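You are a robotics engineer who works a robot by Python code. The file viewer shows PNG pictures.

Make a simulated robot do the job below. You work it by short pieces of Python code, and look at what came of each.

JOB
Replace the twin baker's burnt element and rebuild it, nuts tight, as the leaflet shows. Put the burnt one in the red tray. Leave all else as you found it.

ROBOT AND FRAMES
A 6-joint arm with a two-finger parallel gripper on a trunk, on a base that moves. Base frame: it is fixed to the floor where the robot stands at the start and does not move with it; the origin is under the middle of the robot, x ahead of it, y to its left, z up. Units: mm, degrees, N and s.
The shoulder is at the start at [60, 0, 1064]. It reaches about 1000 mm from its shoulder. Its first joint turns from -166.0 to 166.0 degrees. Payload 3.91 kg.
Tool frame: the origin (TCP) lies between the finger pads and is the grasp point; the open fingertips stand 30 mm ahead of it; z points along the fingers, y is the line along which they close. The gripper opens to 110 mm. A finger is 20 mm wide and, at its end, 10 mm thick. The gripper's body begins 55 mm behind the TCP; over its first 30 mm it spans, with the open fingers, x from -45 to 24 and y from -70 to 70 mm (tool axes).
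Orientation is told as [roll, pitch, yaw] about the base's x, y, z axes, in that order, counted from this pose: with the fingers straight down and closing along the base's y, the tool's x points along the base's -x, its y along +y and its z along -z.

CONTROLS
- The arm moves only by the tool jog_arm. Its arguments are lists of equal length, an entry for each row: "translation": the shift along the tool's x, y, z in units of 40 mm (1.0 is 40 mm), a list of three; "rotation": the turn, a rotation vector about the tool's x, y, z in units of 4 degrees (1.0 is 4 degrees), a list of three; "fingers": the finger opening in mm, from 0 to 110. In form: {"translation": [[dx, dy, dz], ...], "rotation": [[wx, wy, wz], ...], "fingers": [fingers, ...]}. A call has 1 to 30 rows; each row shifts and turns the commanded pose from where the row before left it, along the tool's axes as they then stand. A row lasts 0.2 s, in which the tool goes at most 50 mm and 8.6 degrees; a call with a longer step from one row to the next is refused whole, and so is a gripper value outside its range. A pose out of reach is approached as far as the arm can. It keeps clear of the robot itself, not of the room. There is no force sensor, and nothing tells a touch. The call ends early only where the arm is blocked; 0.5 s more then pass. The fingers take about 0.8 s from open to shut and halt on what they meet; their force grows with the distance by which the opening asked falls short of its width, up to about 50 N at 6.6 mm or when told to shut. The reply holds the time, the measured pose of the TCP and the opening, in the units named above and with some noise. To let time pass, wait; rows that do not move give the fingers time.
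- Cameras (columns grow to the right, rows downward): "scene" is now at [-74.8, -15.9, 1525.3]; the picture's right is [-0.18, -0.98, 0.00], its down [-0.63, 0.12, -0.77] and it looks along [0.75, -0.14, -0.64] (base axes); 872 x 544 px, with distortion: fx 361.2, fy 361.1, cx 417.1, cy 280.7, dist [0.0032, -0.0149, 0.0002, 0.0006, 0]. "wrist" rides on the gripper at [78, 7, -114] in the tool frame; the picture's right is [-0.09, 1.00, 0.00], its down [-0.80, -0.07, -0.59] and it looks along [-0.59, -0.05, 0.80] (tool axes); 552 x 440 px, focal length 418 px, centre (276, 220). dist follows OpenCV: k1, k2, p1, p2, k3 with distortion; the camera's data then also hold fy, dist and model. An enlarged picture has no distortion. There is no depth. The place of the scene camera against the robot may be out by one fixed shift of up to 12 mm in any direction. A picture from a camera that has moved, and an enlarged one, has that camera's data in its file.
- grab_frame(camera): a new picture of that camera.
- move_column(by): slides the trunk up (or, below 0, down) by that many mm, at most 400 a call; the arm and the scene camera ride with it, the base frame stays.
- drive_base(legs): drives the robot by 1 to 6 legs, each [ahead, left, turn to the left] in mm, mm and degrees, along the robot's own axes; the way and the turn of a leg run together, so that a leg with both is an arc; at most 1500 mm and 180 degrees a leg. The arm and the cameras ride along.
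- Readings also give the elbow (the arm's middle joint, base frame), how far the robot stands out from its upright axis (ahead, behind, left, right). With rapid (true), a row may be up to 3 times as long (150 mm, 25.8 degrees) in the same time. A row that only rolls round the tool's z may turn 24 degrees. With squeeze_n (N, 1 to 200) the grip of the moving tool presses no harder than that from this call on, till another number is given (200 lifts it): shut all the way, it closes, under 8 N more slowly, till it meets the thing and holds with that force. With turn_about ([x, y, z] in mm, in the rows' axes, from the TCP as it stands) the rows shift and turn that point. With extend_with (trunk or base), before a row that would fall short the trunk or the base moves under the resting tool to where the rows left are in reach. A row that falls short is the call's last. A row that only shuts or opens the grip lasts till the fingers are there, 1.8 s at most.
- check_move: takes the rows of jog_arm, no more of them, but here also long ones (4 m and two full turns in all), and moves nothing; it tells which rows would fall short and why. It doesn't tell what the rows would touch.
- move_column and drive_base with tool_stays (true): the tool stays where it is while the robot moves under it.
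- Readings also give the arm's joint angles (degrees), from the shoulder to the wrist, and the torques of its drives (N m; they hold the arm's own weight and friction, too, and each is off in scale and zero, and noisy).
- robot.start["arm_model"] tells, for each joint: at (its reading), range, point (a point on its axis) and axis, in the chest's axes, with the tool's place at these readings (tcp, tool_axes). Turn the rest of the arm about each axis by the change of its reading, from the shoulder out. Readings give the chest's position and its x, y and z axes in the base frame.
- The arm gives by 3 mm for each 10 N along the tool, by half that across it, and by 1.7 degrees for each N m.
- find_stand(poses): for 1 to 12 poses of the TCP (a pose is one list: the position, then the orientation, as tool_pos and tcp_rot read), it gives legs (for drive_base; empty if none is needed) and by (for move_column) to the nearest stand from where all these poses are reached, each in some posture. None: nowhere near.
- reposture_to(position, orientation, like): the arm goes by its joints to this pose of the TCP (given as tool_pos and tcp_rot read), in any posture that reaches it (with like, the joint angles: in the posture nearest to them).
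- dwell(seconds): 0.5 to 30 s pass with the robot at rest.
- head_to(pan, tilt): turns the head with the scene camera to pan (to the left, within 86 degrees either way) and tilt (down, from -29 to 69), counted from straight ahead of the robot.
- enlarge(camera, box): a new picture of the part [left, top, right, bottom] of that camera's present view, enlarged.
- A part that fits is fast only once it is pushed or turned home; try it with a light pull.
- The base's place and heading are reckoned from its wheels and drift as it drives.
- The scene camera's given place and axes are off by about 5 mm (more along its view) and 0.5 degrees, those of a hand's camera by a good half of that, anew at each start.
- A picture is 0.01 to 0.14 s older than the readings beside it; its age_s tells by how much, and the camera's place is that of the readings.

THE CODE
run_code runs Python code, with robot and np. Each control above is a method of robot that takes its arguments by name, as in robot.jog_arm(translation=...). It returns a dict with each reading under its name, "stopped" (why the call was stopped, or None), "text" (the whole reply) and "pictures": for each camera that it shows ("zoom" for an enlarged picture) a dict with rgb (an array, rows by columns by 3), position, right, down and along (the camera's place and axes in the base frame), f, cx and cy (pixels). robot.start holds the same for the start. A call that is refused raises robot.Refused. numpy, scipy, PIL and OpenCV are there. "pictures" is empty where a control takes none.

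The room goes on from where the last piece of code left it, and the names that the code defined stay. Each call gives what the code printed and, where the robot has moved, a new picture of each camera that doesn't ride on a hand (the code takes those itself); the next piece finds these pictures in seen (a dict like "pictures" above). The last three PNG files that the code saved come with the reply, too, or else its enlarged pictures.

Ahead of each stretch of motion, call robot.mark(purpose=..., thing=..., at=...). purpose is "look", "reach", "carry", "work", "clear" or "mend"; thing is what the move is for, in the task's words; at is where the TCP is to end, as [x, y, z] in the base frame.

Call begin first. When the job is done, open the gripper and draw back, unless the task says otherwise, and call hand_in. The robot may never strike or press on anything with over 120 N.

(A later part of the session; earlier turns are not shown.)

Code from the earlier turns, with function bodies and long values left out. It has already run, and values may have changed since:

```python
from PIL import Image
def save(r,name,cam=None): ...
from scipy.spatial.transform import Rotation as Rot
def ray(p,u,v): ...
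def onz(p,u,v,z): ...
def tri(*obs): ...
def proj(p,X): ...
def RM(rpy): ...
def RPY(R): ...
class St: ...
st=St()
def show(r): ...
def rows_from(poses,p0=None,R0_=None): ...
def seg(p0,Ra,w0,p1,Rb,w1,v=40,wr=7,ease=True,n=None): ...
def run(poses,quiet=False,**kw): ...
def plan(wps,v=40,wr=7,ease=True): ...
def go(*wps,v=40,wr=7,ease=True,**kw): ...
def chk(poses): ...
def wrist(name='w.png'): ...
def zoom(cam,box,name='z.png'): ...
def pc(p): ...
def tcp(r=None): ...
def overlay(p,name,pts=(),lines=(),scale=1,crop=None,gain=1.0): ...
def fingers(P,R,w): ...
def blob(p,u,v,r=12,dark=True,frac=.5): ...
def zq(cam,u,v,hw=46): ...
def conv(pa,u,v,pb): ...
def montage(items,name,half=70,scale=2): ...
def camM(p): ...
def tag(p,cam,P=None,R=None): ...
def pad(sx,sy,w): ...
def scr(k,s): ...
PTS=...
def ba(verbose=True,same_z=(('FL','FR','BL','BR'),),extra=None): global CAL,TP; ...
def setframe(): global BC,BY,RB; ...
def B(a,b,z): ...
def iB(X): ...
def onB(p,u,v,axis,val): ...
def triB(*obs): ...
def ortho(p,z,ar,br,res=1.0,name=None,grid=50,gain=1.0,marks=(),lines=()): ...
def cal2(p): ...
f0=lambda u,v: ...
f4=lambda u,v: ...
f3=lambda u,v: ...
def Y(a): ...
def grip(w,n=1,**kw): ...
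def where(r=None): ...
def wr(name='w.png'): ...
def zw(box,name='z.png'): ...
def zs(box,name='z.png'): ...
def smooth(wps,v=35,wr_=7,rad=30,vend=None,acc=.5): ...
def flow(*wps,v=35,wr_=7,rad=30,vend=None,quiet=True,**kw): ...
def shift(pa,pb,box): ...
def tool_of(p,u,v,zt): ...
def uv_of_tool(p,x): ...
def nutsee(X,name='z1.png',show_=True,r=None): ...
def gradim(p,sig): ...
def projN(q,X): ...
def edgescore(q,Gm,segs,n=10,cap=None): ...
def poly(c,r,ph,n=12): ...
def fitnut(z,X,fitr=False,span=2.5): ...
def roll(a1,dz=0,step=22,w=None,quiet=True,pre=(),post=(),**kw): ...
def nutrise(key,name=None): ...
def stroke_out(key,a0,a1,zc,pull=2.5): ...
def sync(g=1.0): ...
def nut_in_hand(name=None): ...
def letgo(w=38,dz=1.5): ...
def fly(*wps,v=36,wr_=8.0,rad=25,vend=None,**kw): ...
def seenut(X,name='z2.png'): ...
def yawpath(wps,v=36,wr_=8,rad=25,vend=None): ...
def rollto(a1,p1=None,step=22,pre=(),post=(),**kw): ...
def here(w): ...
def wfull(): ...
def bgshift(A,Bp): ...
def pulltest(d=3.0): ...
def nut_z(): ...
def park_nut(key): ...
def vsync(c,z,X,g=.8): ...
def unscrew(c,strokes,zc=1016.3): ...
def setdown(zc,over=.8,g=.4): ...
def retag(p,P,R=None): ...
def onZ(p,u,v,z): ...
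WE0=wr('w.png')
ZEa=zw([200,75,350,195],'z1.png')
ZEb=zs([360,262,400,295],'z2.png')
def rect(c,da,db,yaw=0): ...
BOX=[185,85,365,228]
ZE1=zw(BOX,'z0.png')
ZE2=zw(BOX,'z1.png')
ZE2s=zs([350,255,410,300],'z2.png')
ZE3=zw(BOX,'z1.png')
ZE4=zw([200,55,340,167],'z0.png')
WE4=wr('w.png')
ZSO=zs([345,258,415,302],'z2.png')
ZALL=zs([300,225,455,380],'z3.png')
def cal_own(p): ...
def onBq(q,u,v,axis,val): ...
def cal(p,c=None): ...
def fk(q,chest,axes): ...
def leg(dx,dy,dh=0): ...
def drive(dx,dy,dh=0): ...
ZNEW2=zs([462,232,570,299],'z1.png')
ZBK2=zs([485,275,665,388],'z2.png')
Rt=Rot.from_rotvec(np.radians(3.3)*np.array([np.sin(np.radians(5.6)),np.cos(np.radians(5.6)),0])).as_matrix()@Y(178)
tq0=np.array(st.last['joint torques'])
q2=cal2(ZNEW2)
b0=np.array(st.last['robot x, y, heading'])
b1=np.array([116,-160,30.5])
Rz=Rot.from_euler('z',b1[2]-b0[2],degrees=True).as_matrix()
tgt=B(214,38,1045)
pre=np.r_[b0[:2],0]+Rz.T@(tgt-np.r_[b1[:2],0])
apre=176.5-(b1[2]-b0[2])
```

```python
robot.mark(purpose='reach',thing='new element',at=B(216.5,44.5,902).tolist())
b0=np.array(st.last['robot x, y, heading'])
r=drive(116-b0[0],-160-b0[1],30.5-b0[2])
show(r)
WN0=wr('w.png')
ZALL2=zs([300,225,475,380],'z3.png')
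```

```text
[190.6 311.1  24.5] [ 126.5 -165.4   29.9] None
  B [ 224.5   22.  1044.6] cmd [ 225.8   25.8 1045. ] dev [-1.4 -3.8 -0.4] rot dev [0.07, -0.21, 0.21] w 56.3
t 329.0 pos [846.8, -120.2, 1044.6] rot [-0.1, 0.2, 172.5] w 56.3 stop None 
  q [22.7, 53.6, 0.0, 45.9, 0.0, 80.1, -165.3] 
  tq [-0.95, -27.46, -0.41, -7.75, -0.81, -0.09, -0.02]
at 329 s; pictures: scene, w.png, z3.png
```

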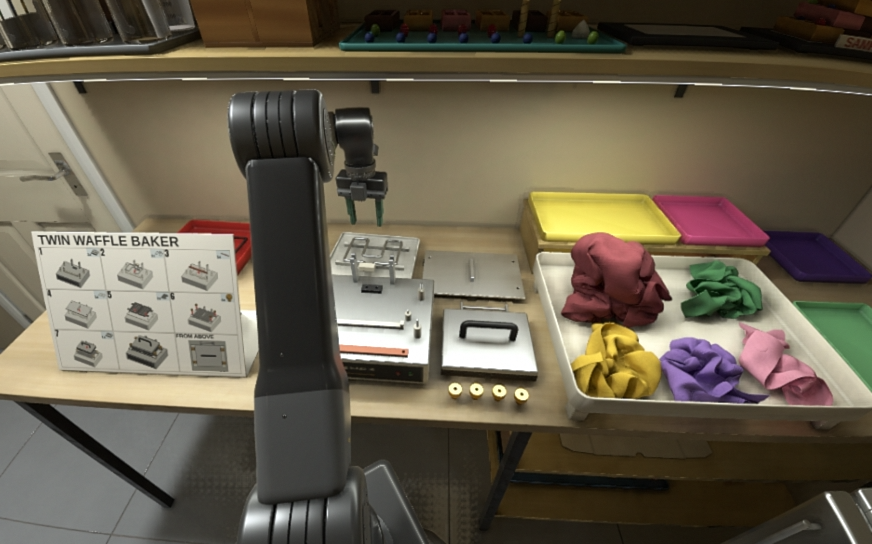

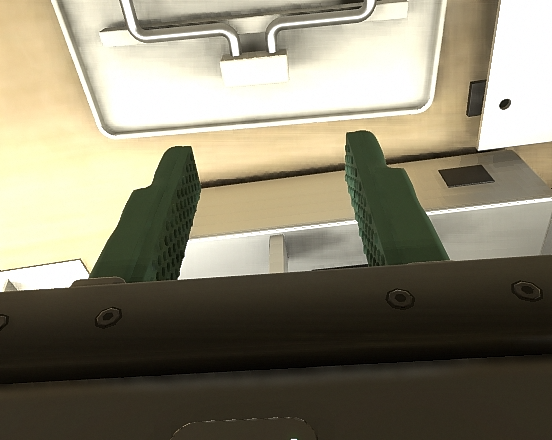

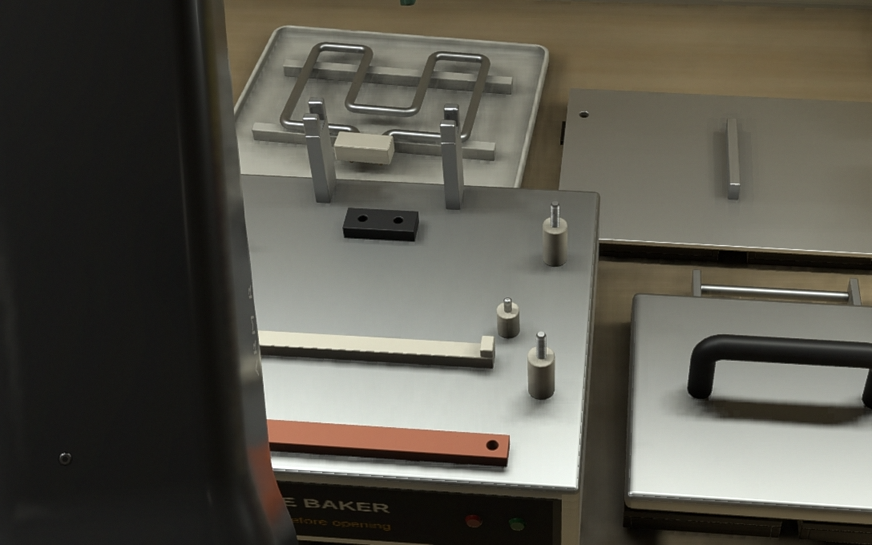

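```python
ZRa=zs([350,255,450,345],'z1.png');ZRb=zs([440,375,540,410],'z2.png');ZNw=zw([190,10,320,113],'z3.png')
```

```text
at 329 s; pictures: z1.png, z2.png, z3.png
```

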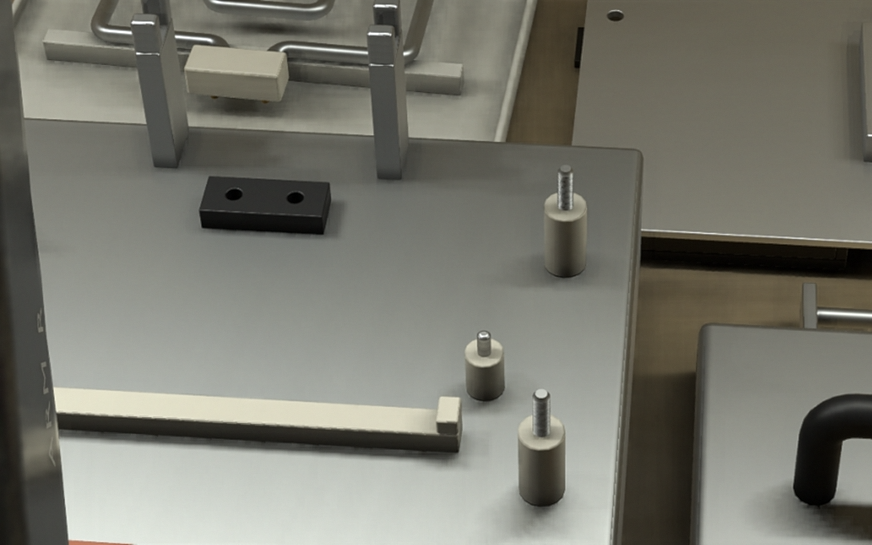

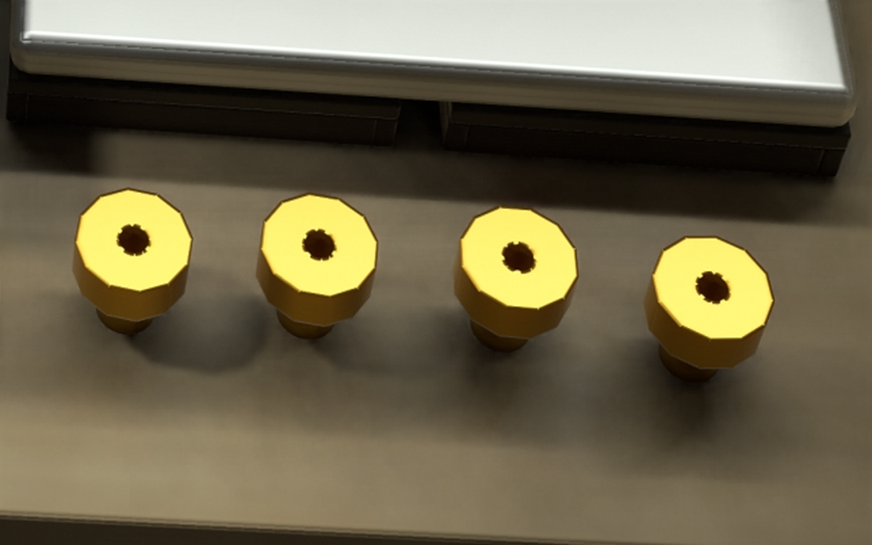

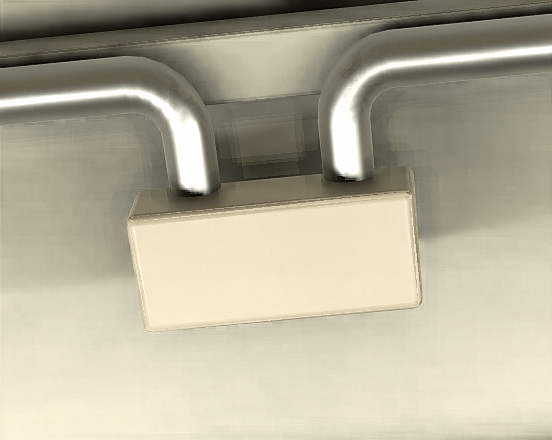

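```python
old=[onB(ZALL,628.5,178,'z',978),onB(ZALL,639,302,'z',978),onB(ZSO,398,315,'z',938.5),onB(ZSO,523,313,'z',938.5),onB(ZALL,621.5,94,'z',872),onB(ZALL,782,525,'z',880.4),onB(ZALL,852,520.5,'z',880.4),onB(ZALL,600,413,'z',937),onB(ZALL,594,274,'z',956)]
new=[onB(ZRa,565,170,'z',978),onB(ZRa,541,394.5,'z',978),onB(ZRa,234,194.5,'z',938.5),onB(ZRa,296,198,'z',938.5),onB(ZRa,615.5,15.5,'z',872),onB(ZRb,133.5,240,'z',880.4),onB(ZRb,318.5,244.5,'z',880.4),onB(ZALL2,492.5,445,'z',937),onB(ZRa,484,335.5,'z',956)]
old=np.array(old);new=np.array(new);print(np.c_[old,new-old])
def fit2d(A,Bm):
    ca,cb=A[:,:2].mean(0),Bm[:,:2].mean(0);H=(A[:,:2]-ca).T@(Bm[:,:2]-cb);th=np.arctan2(H[0,1]-H[1,0],H[0,0]+H[1,1])
    Rm=np.array([[np.cos(th),-np.sin(th)],[np.sin(th),np.cos(th)]]);t=cb-Rm@ca;return np.degrees(th),t,Bm[:,:2]-(A[:,:2]@Rm.T+t)
th,t,res=fit2d(old,new);print(th,t,res.T)
BC_old,BY_old=BC.copy(),BY
def reframe(th,t):
    global BC,BY,RB
    BC=B(t[0],t[1],0);BY=BY+th;RB=Rot.from_euler('z',BY,degrees=True).as_matrix();st.a-=th
reframe(th,t);print(BC,BY,st.a)
for k,(a_,b_) in dict(FL=(-55,118),FR=(-55,-118),BL=(55,118),BR=(55,-118)).items(): PTS[k]=B(a_,b_,997.3)
cs=[triB((ZRa,*s),(ZNw,*w_)) for s,w_ in (((190,45),(128,221)),((289,53),(413,193)),((284,74),(422,306)),((185,67),(146,332)))];print(cs)
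print([onB(ZNw,u,v,'z',886.3) for u,v in ((128,221),(413,193),(422,306),(146,332))])
print('tubes',[onB(WN0,u,v,'z',876) for u,v in ((140,37),(220,30),(285,21),(355,15))],[onB(ZALL2,u,v,'z',876) for u,v in ((342,48),(460,56))])
```

```text
[[  53.9 -117.7  978.    -0.5   -7.9    0. ]
 [ -55.1 -118.5  978.    -1.    -6.     0. ]
 [  73.7   12.1  938.5    0.4   -7.7    0. ]
 [  73.8  -11.9  938.5   -0.    -8.     0. ]
 [ 280.  -125.2  872.    -1.7  -10.4    0. ]
 [-142.7 -199.8  880.4   -1.9   -5.5    0. ]
 [-140.5 -241.   880.4   -2.5   -6.1    0. ]
 [-103.2  -94.7  937.    -0.6   -5.7    0. ]
 [ -10.4  -93.8  956.    -0.    -7.3    0. ]]
-0.6501861792348306 [ 0.4 -7.1] [[ 0.4 -0.  -0.1 -0.3 -0.6 -0.1 -0.1  0.1  0.7]
 [-0.1  0.5  0.3 -0.1 -0.1 -0.  -0.5  0.3 -0.3]]
[ 621.3 -135.1    0. ] -4.256691162383913 176.55018617923483
[(array([229.3,  66.3, 883. ]), [1.5, 1.5]), (array([227.2,  21.6, 882.9]), [0.1, 0.1]), (array([210.8,  21.8, 884.1]), [0.9, 0.9]), (array([212.8,  66.2, 883.8]), [0.5, 0.5])]
[array([230.4,  64.2, 886.3]), array([228.1,  21.7, 886.3]), array([211.4,  22.6, 886.3]), array([213.7,  65.3, 886.3])]
tubes [array([250.2, 112.9, 876. ]), array([246.7,  61.7, 876. ]), array([245.8,  20.6, 876. ]), array([242.8, -22.6, 876. ])] [array([351.3,  89.2, 876. ]), array([347. , -14.5, 876. ])]
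at 329 s; pictures: none, as the robot has not moved
```

```python
sync(.8)
fly((B(220.5,43.7,990),177,56),(B(220.5,43.7,930),177),v=26,rad=20)
WN1=wr('w.png');ZN1=zw([200,75,350,195],'z1.png');ZN1s=zs([335,232,425,288],'z2.png')
```

```text
B [218.3  45.4 930.7] cmd [220.5  43.7 930. ] dev [-2.2  1.7  0.7] rot dev [-0.01, -0.1, 0.36] w 56.3
at 331 s; pictures: scene, w.png, z1.png, z2.png
```

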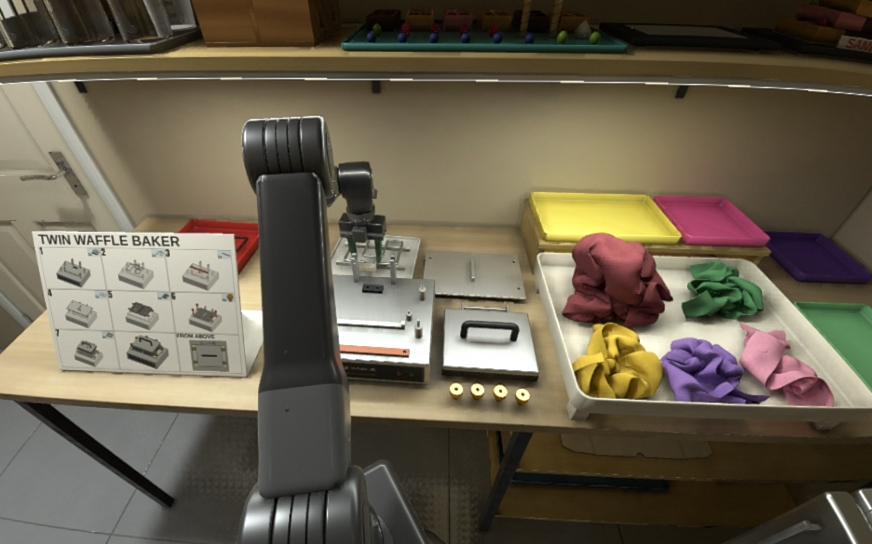

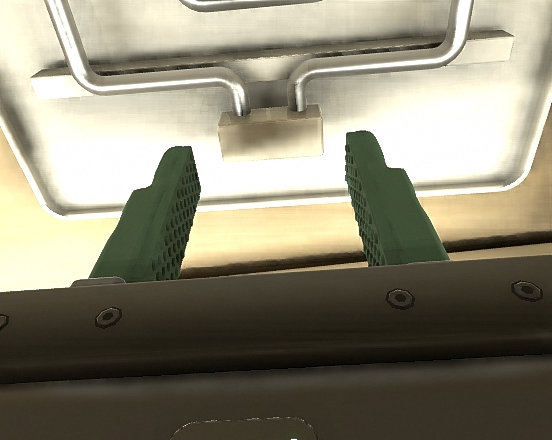

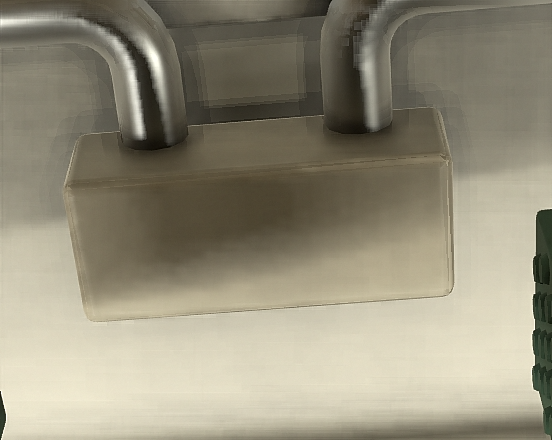

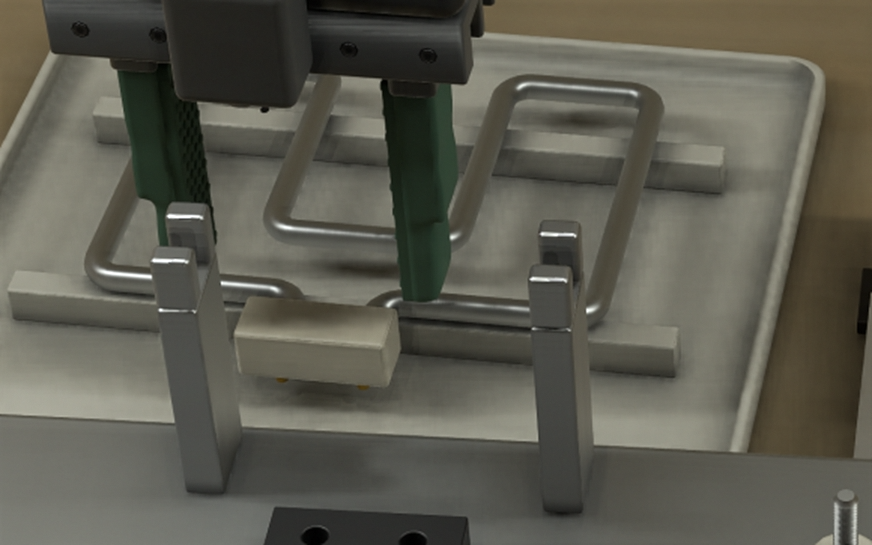

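```python
def blockpose(p,uv,W=43.2):
    """centre (tool frame), yaw and depth of the block's top from its four corners"""
    best=None
    for zt in np.arange(8,70,.1):
        c=np.array([tool_of(p,u,v,zt) for u,v in uv]);w=(np.linalg.norm(c[1]-c[0])+np.linalg.norm(c[2]-c[3]))/2
        if best is None or abs(w-W)<best[0]: best=(abs(w-W),c)
    c=best[1];d=c[1]-c[0]+c[2]-c[3];return c.mean(0),np.degrees(np.arctan2(d[0],d[1])),np.linalg.norm(c[0]-c[3])
print(blockpose(ZEa,((71,188),(462,148),(465,290),(98,322))))
print(blockpose(ZN1,((65,186),(449,156),(453,295),(88,321))))
print('tube line old',[tool_of(WE0,u,v,57) for u,v in ((120,88),(420,58))],'new',[tool_of(WN1,u,v,58) for u,v in ((120,85),(420,62))])
print('held old',[tool_of(ZE2,u,v,16) for u,v in ((97,362),(444,333))])
print('support bar',[tool_of(WN1,u,v,62) for u,v in ((40,98),(508,60))])
print([triB((ZN1s,*s),(ZN1,*w_)) for s,w_ in (((247,296),(65,186)),((398,309),(449,156)),((383,347),(453,295)),((235,336),(88,321)))])
```

```text
(array([ 1.4,  1.5, 45.8]), np.float64(0.5778238586299733), np.float64(16.925302656493628))
(array([ 0.2,  0.3, 47.8]), np.float64(-0.6562437149350718), np.float64(17.194150446466637))
tube line old [array([ 25.2, -59.9,  57. ]), array([25.9, 61.7, 57. ])] new [array([ 26.1, -59.9,  58. ]), array([24.1, 62.2, 58. ])]
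held old [array([ -7.7, -20.9,  16. ]), array([-7.4, 21.4, 16. ])]
support bar [array([ 22.6, -97.5,  62. ]), array([20.3, 99.1, 62. ])]
[(array([228.7,  66.2, 883.6]), [0.2, 0.2]), (array([226.4,  22.7, 883.5]), [0.4, 0.4]), (array([209.2,  23.8, 883.7]), [0.1, 0.1]), (array([211.5,  66.8, 883.2]), [0.3, 0.3])]
at 331 s; pictures: none, as the robot has not moved
```

```python
p1=st.p+st.R@np.array([-.8,.3,31.6])
go((st.p+(p1-st.p)*.55,Y(176.25),54,9),(p1,None,54,6),ease=False,quiet=True);st.a=176.25;where()
ZN2=zw(BOX,'z0.png')
run([here(0)],quiet=True);where();show(st.last)
ZN3=zw(BOX,'z1.png');WN3=wr('w.png')
Image.fromarray(np.hstack([np.clip(255*(ZE2['rgb']/255.)**.5,0,255).astype(np.uint8),ZN3['rgb']])).save('z2.png')
```

```text
B [219.8  45.2 897.2] cmd [219.7  43.4 898.4] dev [ 0.1  1.7 -1.2] rot dev [0.09, -0.11, 0.11] w 54.3
  B [219.3  44.8 897.4] cmd [219.7  43.4 898.4] dev [-0.4  1.4 -1. ] rot dev [0.16, -0.32, 0.11] w 43.4
t 333.6 pos [843.3, -106.7, 897.4] rot [-0.2, 0.3, 172.1] w 43.4 stop None 
  q [21.8, 62.4, 0.0, 53.5, 0.1, 63.7, -164.0] 
  tq [0.26, -28.47, -0.34, -7.23, -0.68, 0.15, -0.09]
at 334 s; pictures: scene, z1.png, w.png, z2.png
```

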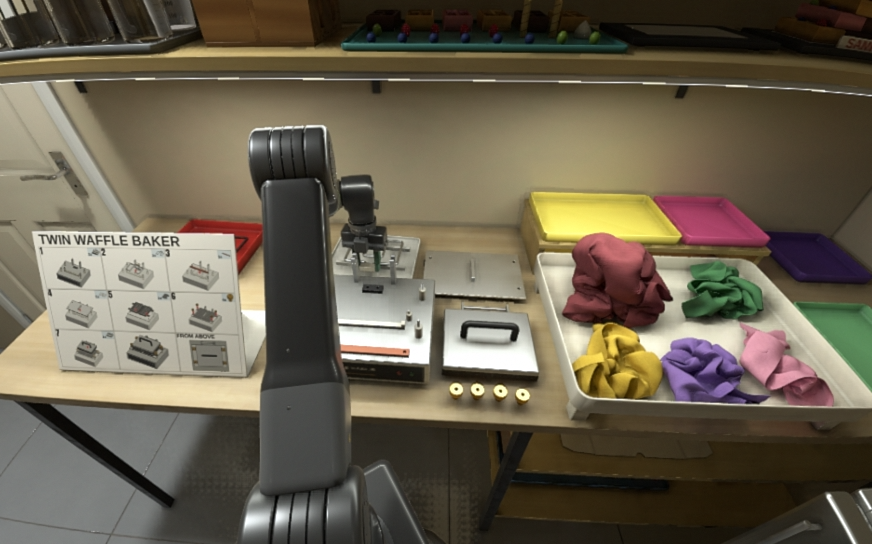

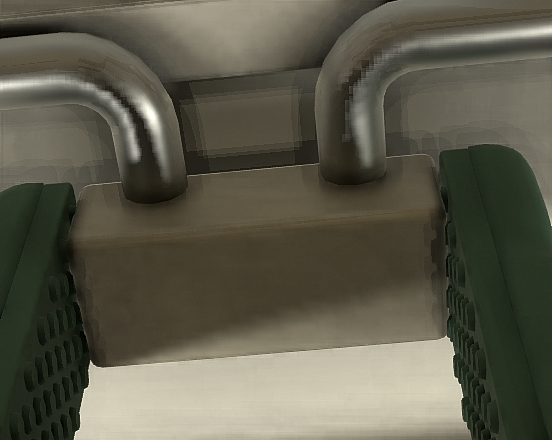

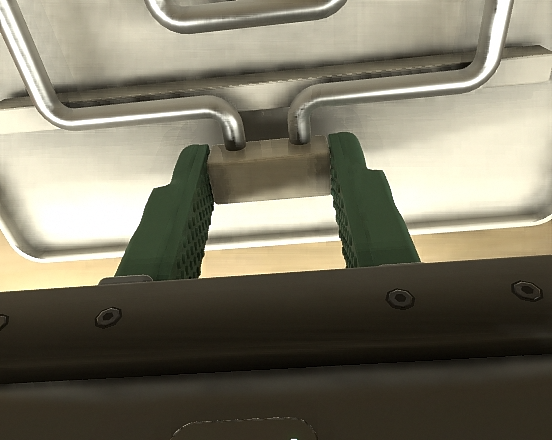

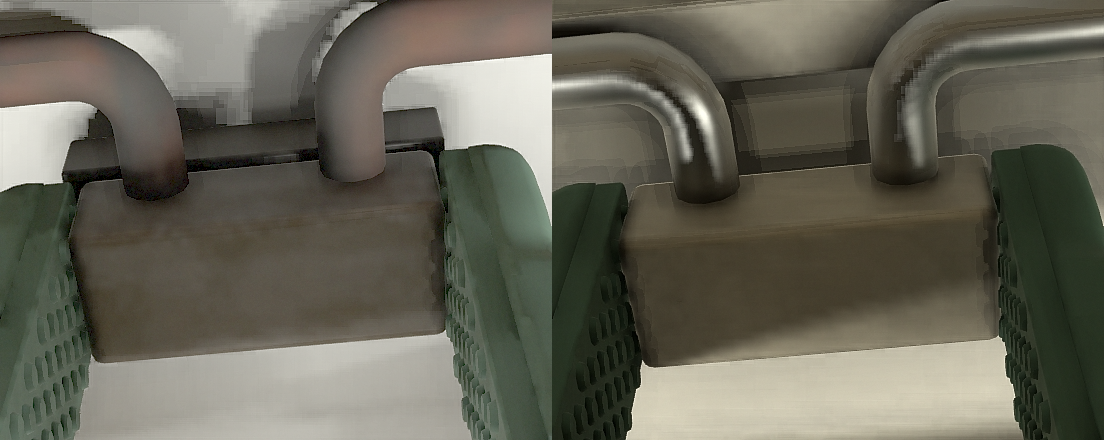

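```python
robot.mark(purpose='carry',thing='new element',at=B(73.7,0,970).tolist())
st.p=st.p+RB@np.array([0,1.2,-.5])
fly((st.p+[0,0,50],),(B(200,38,1056),135),(B(73.7,0,1060),5),(B(73.7,0,1016),0),v=30,rad=20)
show(st.last)
ZN4=zw([200,55,340,167],'z0.png');WN4=wr('w.png');ZN4s=zs([340,255,430,335],'z2.png')
overlay(cal(ZN4),'z1.png',gain=2.2,scale=1.5)
```

```text
B [  74.8   -1.3 1016.2] cmd [  73.7    0.  1016. ] dev [ 1.1 -1.3  0.2] rot dev [-0.13, -0.39, 0.36] w 43.4
t 339.6 pos [695.8, -142.0, 1016.2] rot [-0.1, -0.4, -3.9] w 43.4 stop None 
  q [23.3, 37.0, 0.0, 81.6, -0.1, 61.0, 10.6] 
  tq [0.11, -21.41, -0.35, -6.61, -0.79, 0.12, -0.03]
at 340 s; pictures: scene, w.png, z2.png, z1.png
```

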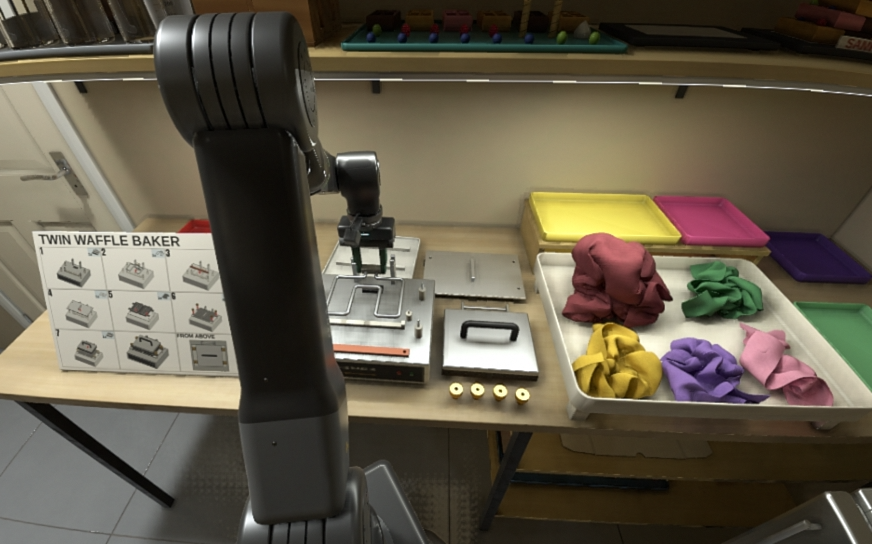

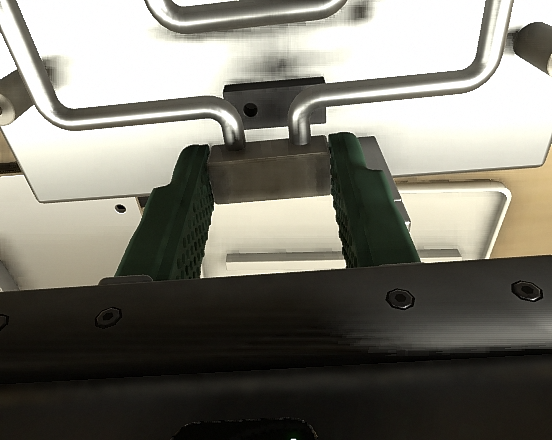

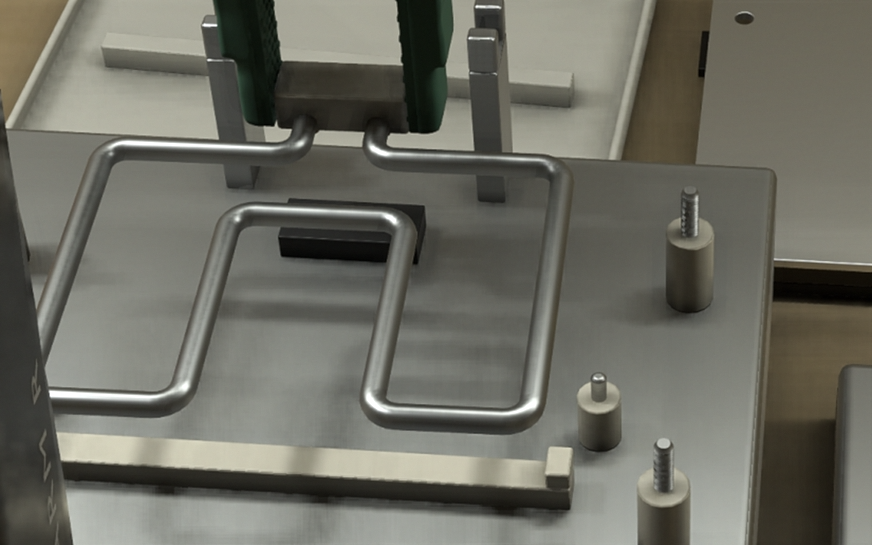

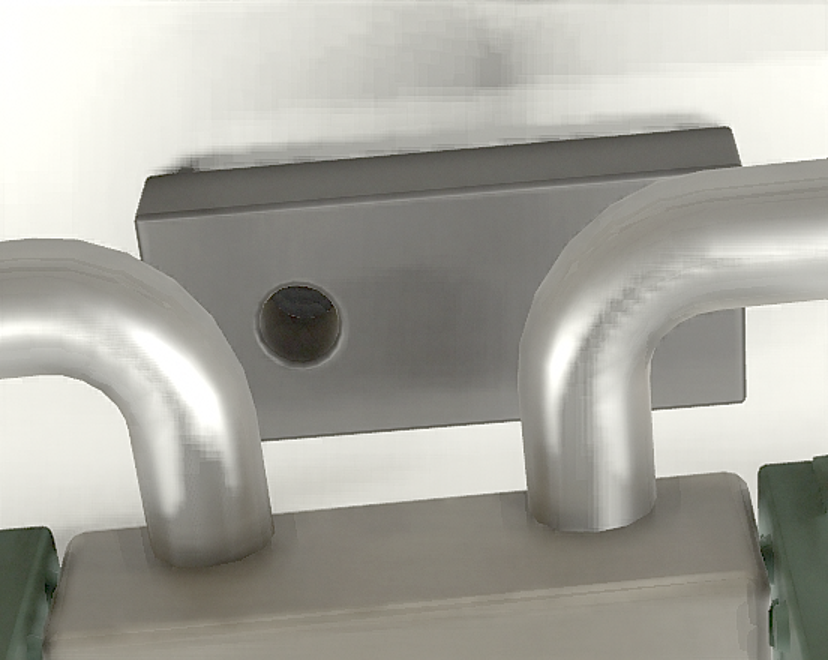

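```python
for nm,p,zt,pts in (('old',ZE4,78.6,((263,351),(703,422),(110,208),(685,152))),('new',ZN4,77.4,((299.5,324),(745,402),(146,177),(730,126)))):
    T=[tool_of(p,u/1.5,v/1.5,zt+(9.5 if i>1 else 0)) for i,(u,v) in enumerate(pts)];d=T[3]-T[2]
    print(nm,np.round(T,2).tolist(),'w',round(np.linalg.norm(d),2),'yaw',round(np.degrees(np.arctan2(d[0],d[1])),2))
    print('   world',[iB(p['P']+p['R']@t) for t in T[:2]])
print('far edge',[ (lambda a,b:np.degrees(np.arctan2((b-a)[0],(b-a)[1])))(tool_of(p,*u1,zt),tool_of(p,*u2,zt)) for p,u1,u2,zt in ((WE4,(45,208),(530,169),88),(WN4,(47,202),(537,165),87))])
print('element in scene: legs',[onB(ZN4s,u,v,'z',990) for u,v in ((560,200),(535,390),(402,250),(376,390),(450,420),(110,402),(470,163),(200,149))])
```

```text
old [[0.35, -13.02, 78.6], [-9.2, 22.66, 78.6], [10.01, -25.04, 88.1], [10.25, 22.58, 88.1]] w 47.62 yaw 0.29
   world [array([ 71.8,  -3.4, 938.6]), array([ 81. ,  32.4, 938.8])]
new [[2.84, -9.63, 77.4], [-7.21, 26.08, 77.4], [12.68, -21.46, 86.9], [12.42, 26.2, 86.9]] w 47.66 yaw -0.31
   world [array([ 72.6, -11.1, 938.8]), array([ 82.4,  24.7, 938.8])]
far edge [np.float64(0.10155591071016709), np.float64(-0.26607001405765274)]
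element in scene: legs [array([ 34., -78., 990.]), array([-47.9, -79.8, 990. ]), array([  7.6, -31.7, 990. ]), array([-51.5, -33.4, 990. ]), array([-61.5, -56.7, 990. ]), array([-62.2,  43.1, 990. ]), array([ 49.3, -47.1, 990. ]), array([ 49.4,  41.3, 990. ])]
at 340 s; pictures: none, as the robot has not moved
```

```python
st.p=st.p+RB@np.array([1.5,-2.0,0])   # the picture shows where the tool really is
st.R=Rot.from_rotvec(np.radians([-.08,-.25,.35])).as_matrix()@st.R
go((B(73.7,0,1000),Y(0),None,9),(B(73.7,0,983),None,None,6),ease=False,quiet=True);st.a=0;where()
ZN5=zw(BOX,'z0.png');ZN5s=zs([345,258,405,303],'z2.png');ZN5t=zs([320,270,430,340],'z3.png')
overlay(cal(ZN5),'z1.png',gain=2.2,scale=1.5)
```

```text
B [ 71.9   0.9 982. ] cmd [ 73.7   0.  983. ] dev [-1.8  0.9 -1. ] rot dev [0.01, 0.1, -0.04] w 43.4
at 341 s; pictures: scene, z2.png, z3.png, z1.png
```

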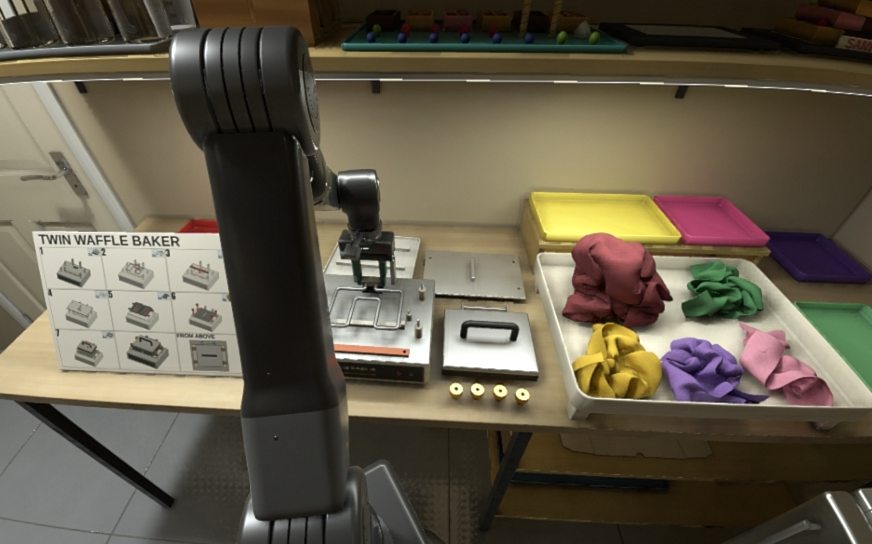

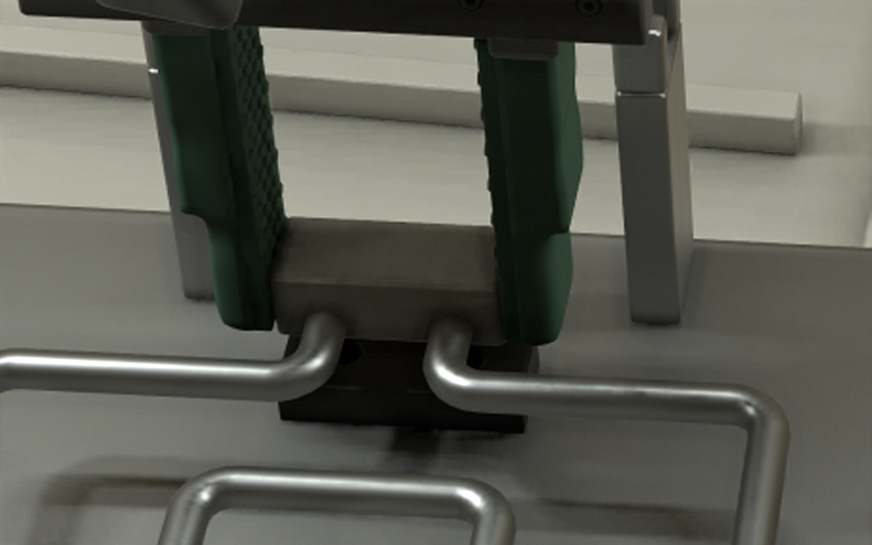

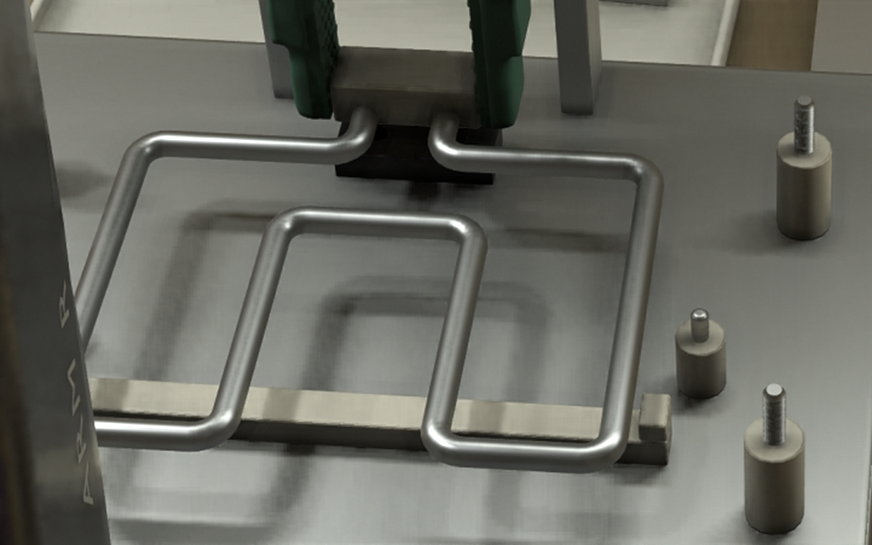

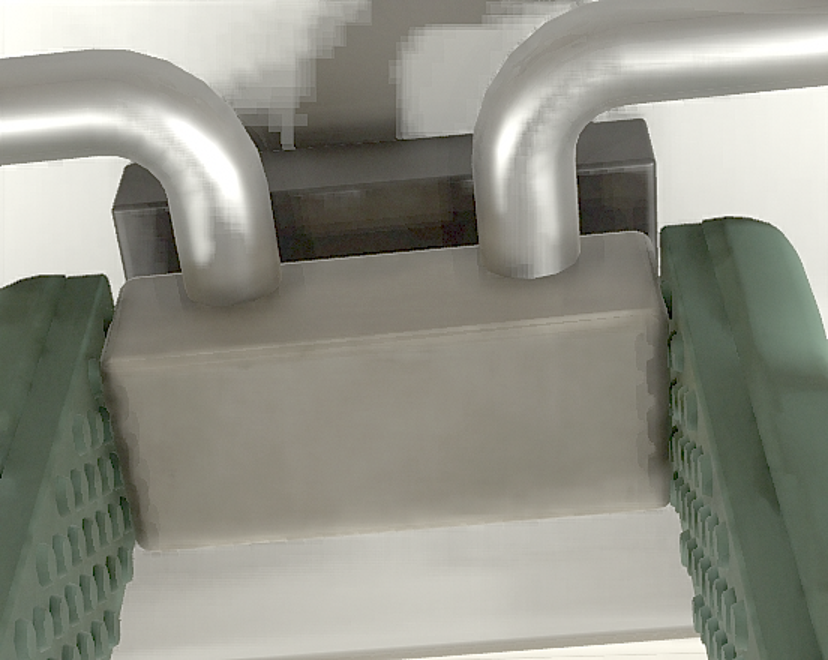

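```python
def edgepose(p,a,b,W):
    zt=min(np.arange(20,90,.05),key=lambda z:abs(np.linalg.norm(tool_of(p,*a,z)-tool_of(p,*b,z))-W))
    A,Bq=tool_of(p,*a,zt),tool_of(p,*b,zt);return np.round((A+Bq)/2,2).tolist(),round(np.degrees(np.arctan2((Bq-A)[0],(Bq-A)[1])),2)
for nm,p,a,b,zt in (('seated',ZE2,(62,176),(443,143),32.4),('7up',ZE3,(65,152),(434,119),39.4),('now',ZN5,(112/1.5,211/1.5),(654/1.5,160/1.5),43.7)):
    print(nm,edgepose(p,a,b,48.0),np.round((tool_of(p,*a,zt)+tool_of(p,*b,zt))/2,2).tolist())
print('scene: socket front',onB(ZN5s,280,421,'z',929),onB(ZN5s,524,433,'z',929))
for z in (950,951,952): print(z,'block bottom front',onB(ZN5s,277,333,'z',z),onB(ZN5s,500,345,'z',z))
print('old seated',onB(ZE2s,343,372,'z',939),onB(ZE2s,565,368,'z',939),onB(ZE2s,338,413,'z',929))
print('legs',[onB(ZN5t,u,v,'z',956) for u,v in ((648,200),(615,430),(520,458),(160,437))])
```

```text
seated ([8.53, -0.57, 34.45], np.float64(0.06)) [9.5, -0.44, 32.4]
7up ([8.81, -1.03, 41.05], np.float64(0.16)) [9.56, -0.92, 39.4]
now ([8.55, -0.36, 45.2], np.float64(0.42)) [9.21, -0.27, 43.7]
scene: socket front [ 63.4  24.3 929. ] [ 63.7 -23.4 929. ]
950 block bottom front [ 66.   23.1 950. ] [ 65.9 -20.  950. ]
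951 block bottom front [ 64.9  22.8 951. ] [ 64.9 -20.2 951. ]
952 block bottom front [ 63.9  22.5 952. ] [ 63.8 -20.5 952. ]
old seated [ 64.8  30.  939. ] [ 65.4 -13.2 939. ] [ 63.8  31.8 929. ]
legs [array([ 33.6, -74.8, 956. ]), array([-52.7, -75.9, 956. ]), array([-64.1, -52.4, 956. ]), array([-64.3,  42.8, 956. ])]
at 341 s; pictures: none, as the robot has not moved
```

```python
robot.mark(purpose='work',thing='new element',at=B(73.7,0,970).tolist())
tq0=np.array(st.last['joint torques'])
go((B(73.8,-.3,977),None,None,3),(B(73.8,-.3,966),None,None,2.2),ease=False,quiet=True);where();print(np.array(st.last['joint torques'])-tq0)
ZN6=zw(BOX,'z0.png');ZN6s=zs([345,258,405,303],'z2.png');ZN6t=zs([320,270,430,340],'z3.png')
Image.fromarray(np.hstack([np.clip(255*(p['rgb']/255.)**.5,0,255).astype(np.uint8) for p in (ZE2,ZN6)])).save('z1.png')
```

```text
B [ 71.6  -1.3 970.7] cmd [ 73.8  -0.3 966. ] dev [-2.2 -1.   4.7] rot dev [-0.19, 0.11, 0.16] w 43.4
[-0.3  4.9 -0.1  2.   0.8 -0.5 -0.1]
at 343 s; pictures: scene, z2.png, z3.png, z1.png
```

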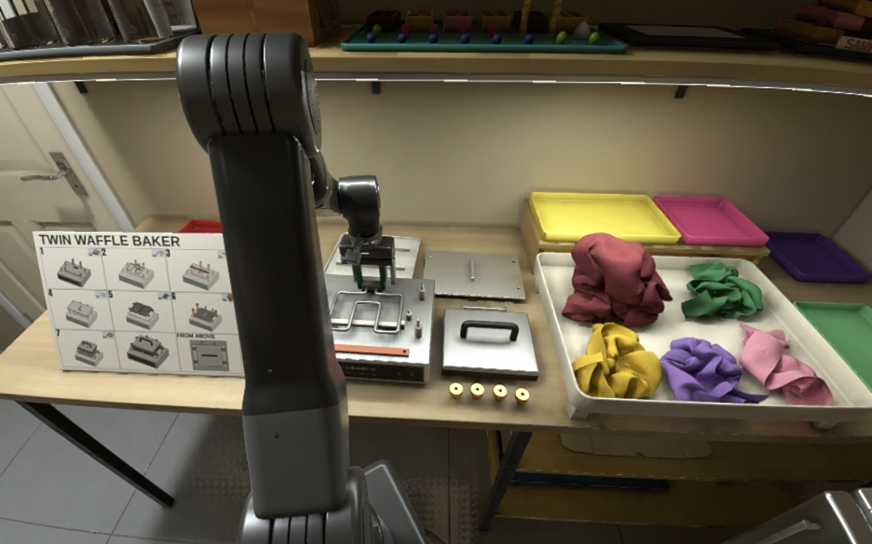

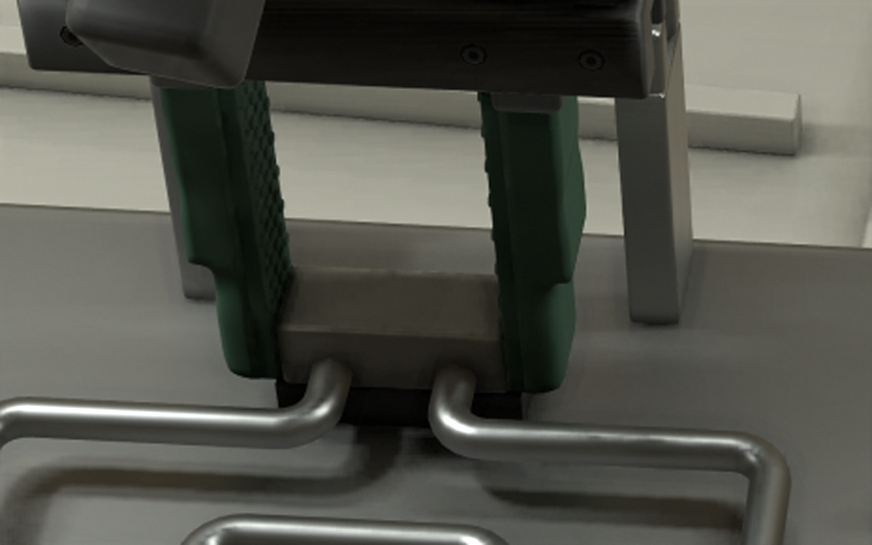

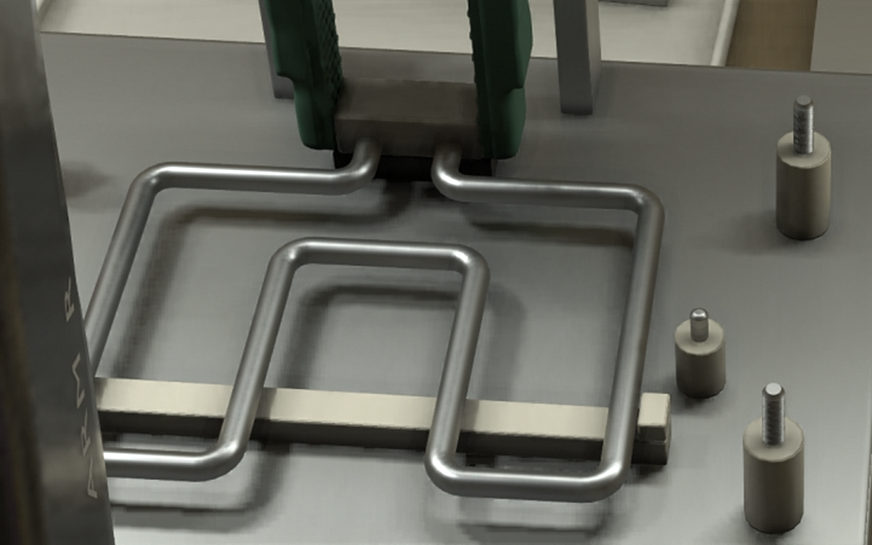

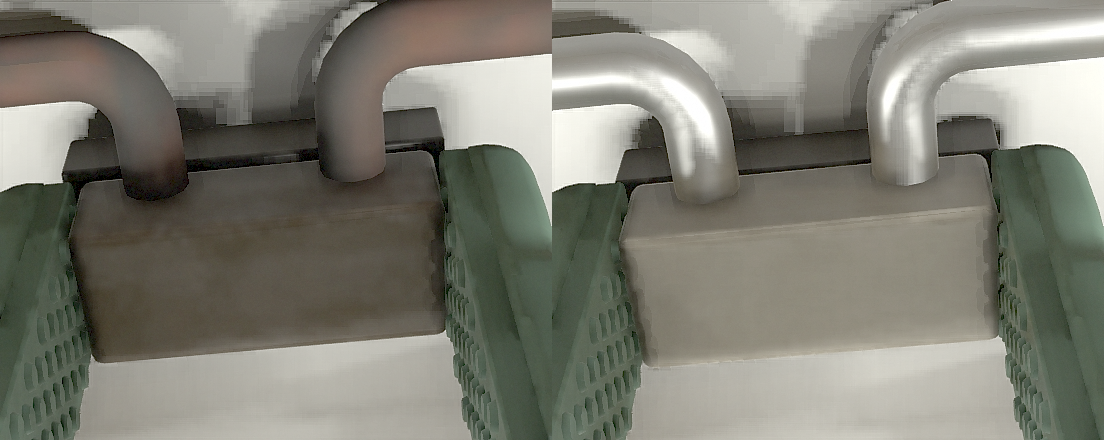

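```python
print('legs',[onB(ZN6t,u,v,'z',944) for u,v in ((650,230),(620,440),(520,487),(160,463))])
go((B(73.8,-.3,961),None,None,2.5),ease=False,quiet=True);where();print(np.array(st.last['joint torques'])-tq0)
ZN7=zw(BOX,'z0.png');WN7=wr('w0.png');ZN7s=zs([345,258,405,303],'z0.png')
go((B(73.8,-.3,972.5),None,None,3),ease=False,quiet=True);where();print(np.array(st.last['joint torques'])-tq0)
ZN8=zw(BOX,'z0.png');WN8=wr('w0.png');ZN8s=zs([345,258,405,303],'z2.png')
Image.fromarray(np.hstack([np.clip(255*(p['rgb']/255.)**.5,0,255).astype(np.uint8) for p in (ZN7,ZN8)])).save('z1.png')
print('socket shift',shift(ZN7,ZN8,(200,115,300,150)),'block',shift(ZN7,ZN8,(60,300,200,400)),'scene block',shift(ZN7s,ZN8s,(340,300,470,440)),shift(ZN6s,ZN8s,(600,400,850,520)))
```

```text
legs [array([ 33.4, -75.1, 944. ]), array([-46., -76., 944.]), array([-64.1, -51.7, 944. ]), array([-63.3,  44.9, 944. ])]
  B [ 71.5  -1.3 970.7] cmd [ 73.8  -0.3 961. ] dev [-2.3 -1.   9.7] rot dev [-0.2, 0.01, 0.16] w 43.4
[ 1.4 12.1 -0.   4.9  1.3 -0.4 -0.1]
  B [ 72.    0.6 971.1] cmd [ 73.8  -0.3 972.5] dev [-1.8  0.9 -1.4] rot dev [0.01, 0.1, -0.04] w 43.4
[ 0.6  0.4 -0.  -0.2  0.1  0.1 -0.1]
socket shift [-7.97, -9.7, 0.9] block [-0.02, -0.08, 1.0] scene block [3.65, -8.39, 0.99] [4.86, -8.3, 0.93]
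at 345 s; pictures: scene, w0.png, z2.png, z1.png
```

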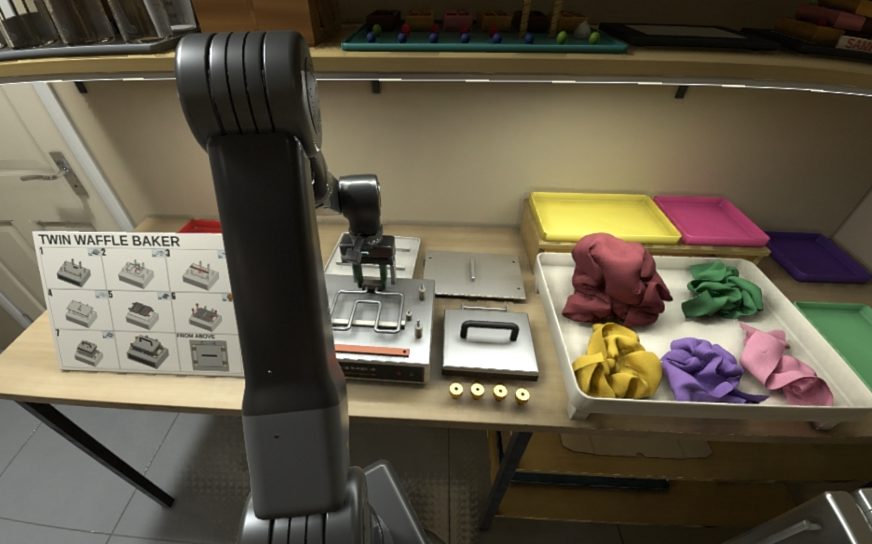

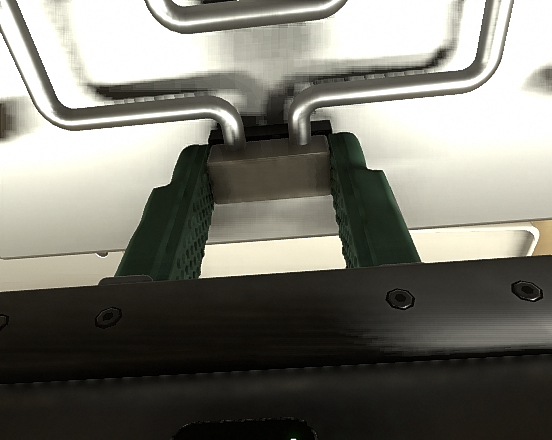

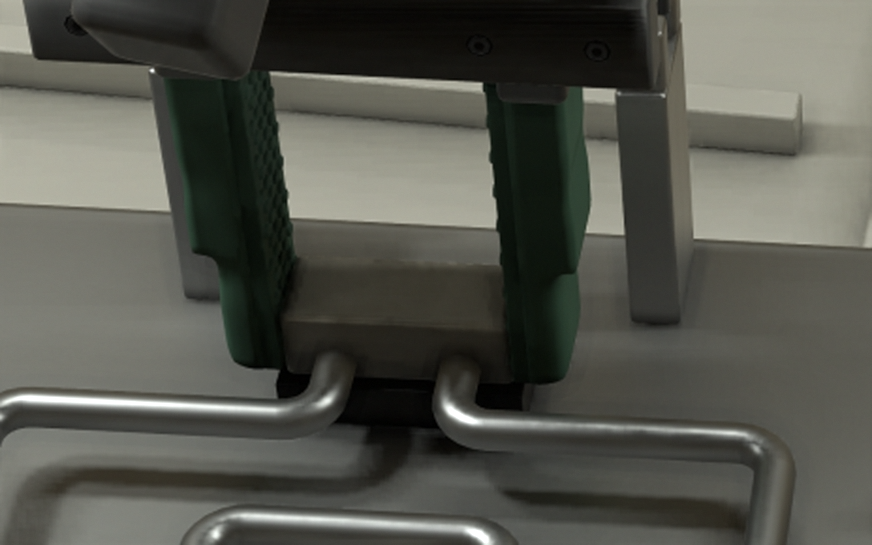

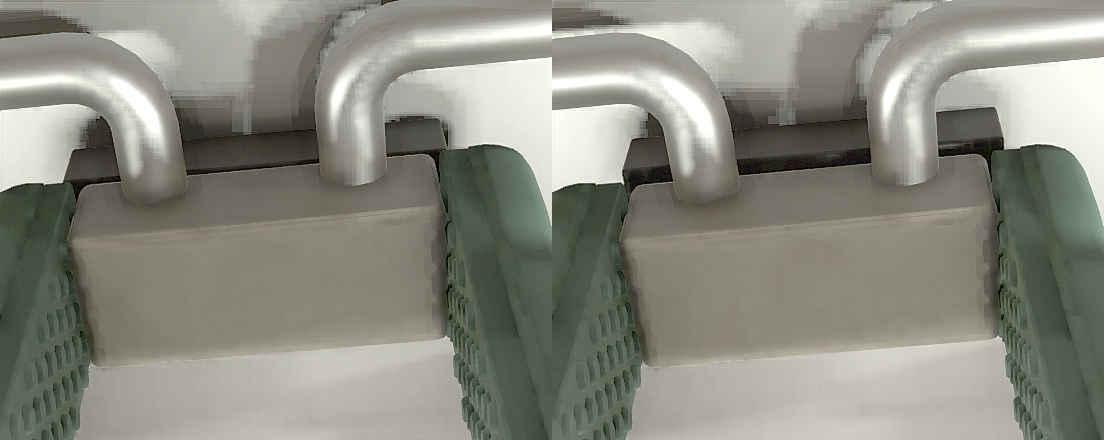

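```python
print('before grip: socket',edgepose(ZEa,(65,127),(467,84),48.0),np.round((tool_of(ZEa,65,127,62)+tool_of(ZEa,467,84,62))/2,2).tolist(),'block',blockpose(ZEa,((71,188),(462,148),(465,290),(98,322))))
g=lambda p:np.clip(255*(p['rgb']/255.)**.45,0,255).astype(np.uint8)
Image.fromarray(np.vstack([np.hstack([g(ZE1),g(ZE2)]),np.hstack([g(ZN6),g(ZN7)])])).save('z1.png')
print('close: socket',shift(ZE1,ZE2,(55,130,110,180)),shift(ZE1,ZE2,(390,100,436,145)),'tubes',shift(ZE1,ZE2,(20,70,150,130)),shift(ZE1,ZE2,(340,40,500,95)),'block',shift(ZE1,ZE2,(100,320,430,380)))
def cropq(p,X,h=110,s=2.5):
    u,v=proj(cal(p),X);k=p['f']/3800;return np.array(Image.fromarray(g(p)).crop((int(u-170*k),int(v-100*k),int(u+170*k),int(v+100*k))).resize((510,300),Image.BICUBIC))
Xo=BC_old+Rot.from_euler('z',BY_old,degrees=True).as_matrix()@np.array([64,0,941.])
Image.fromarray(np.vstack([np.hstack([cropq(ZEb,Xo),cropq(ZE2s,Xo)]),np.hstack([cropq(ZN7s,B(64,0,941)),cropq(ZN8s,B(64,0,941))])])).save('z2.png')
```

```text
before grip: socket ([10.64, 1.38, 62.5], np.float64(1.0)) [10.83, 1.41, 62.0] block (array([ 1.4,  1.5, 45.8]), np.float64(0.5778238586299733), np.float64(16.925302656493628))
close: socket [-1.82, 3.55, 0.74] [-0.25, 2.53, 0.92] tubes [17.76, 1.88, 0.9] [3.07, 1.31, 0.96] block [2.42, 2.94, 0.99]
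at 345 s; pictures: z1.png, z2.png
```

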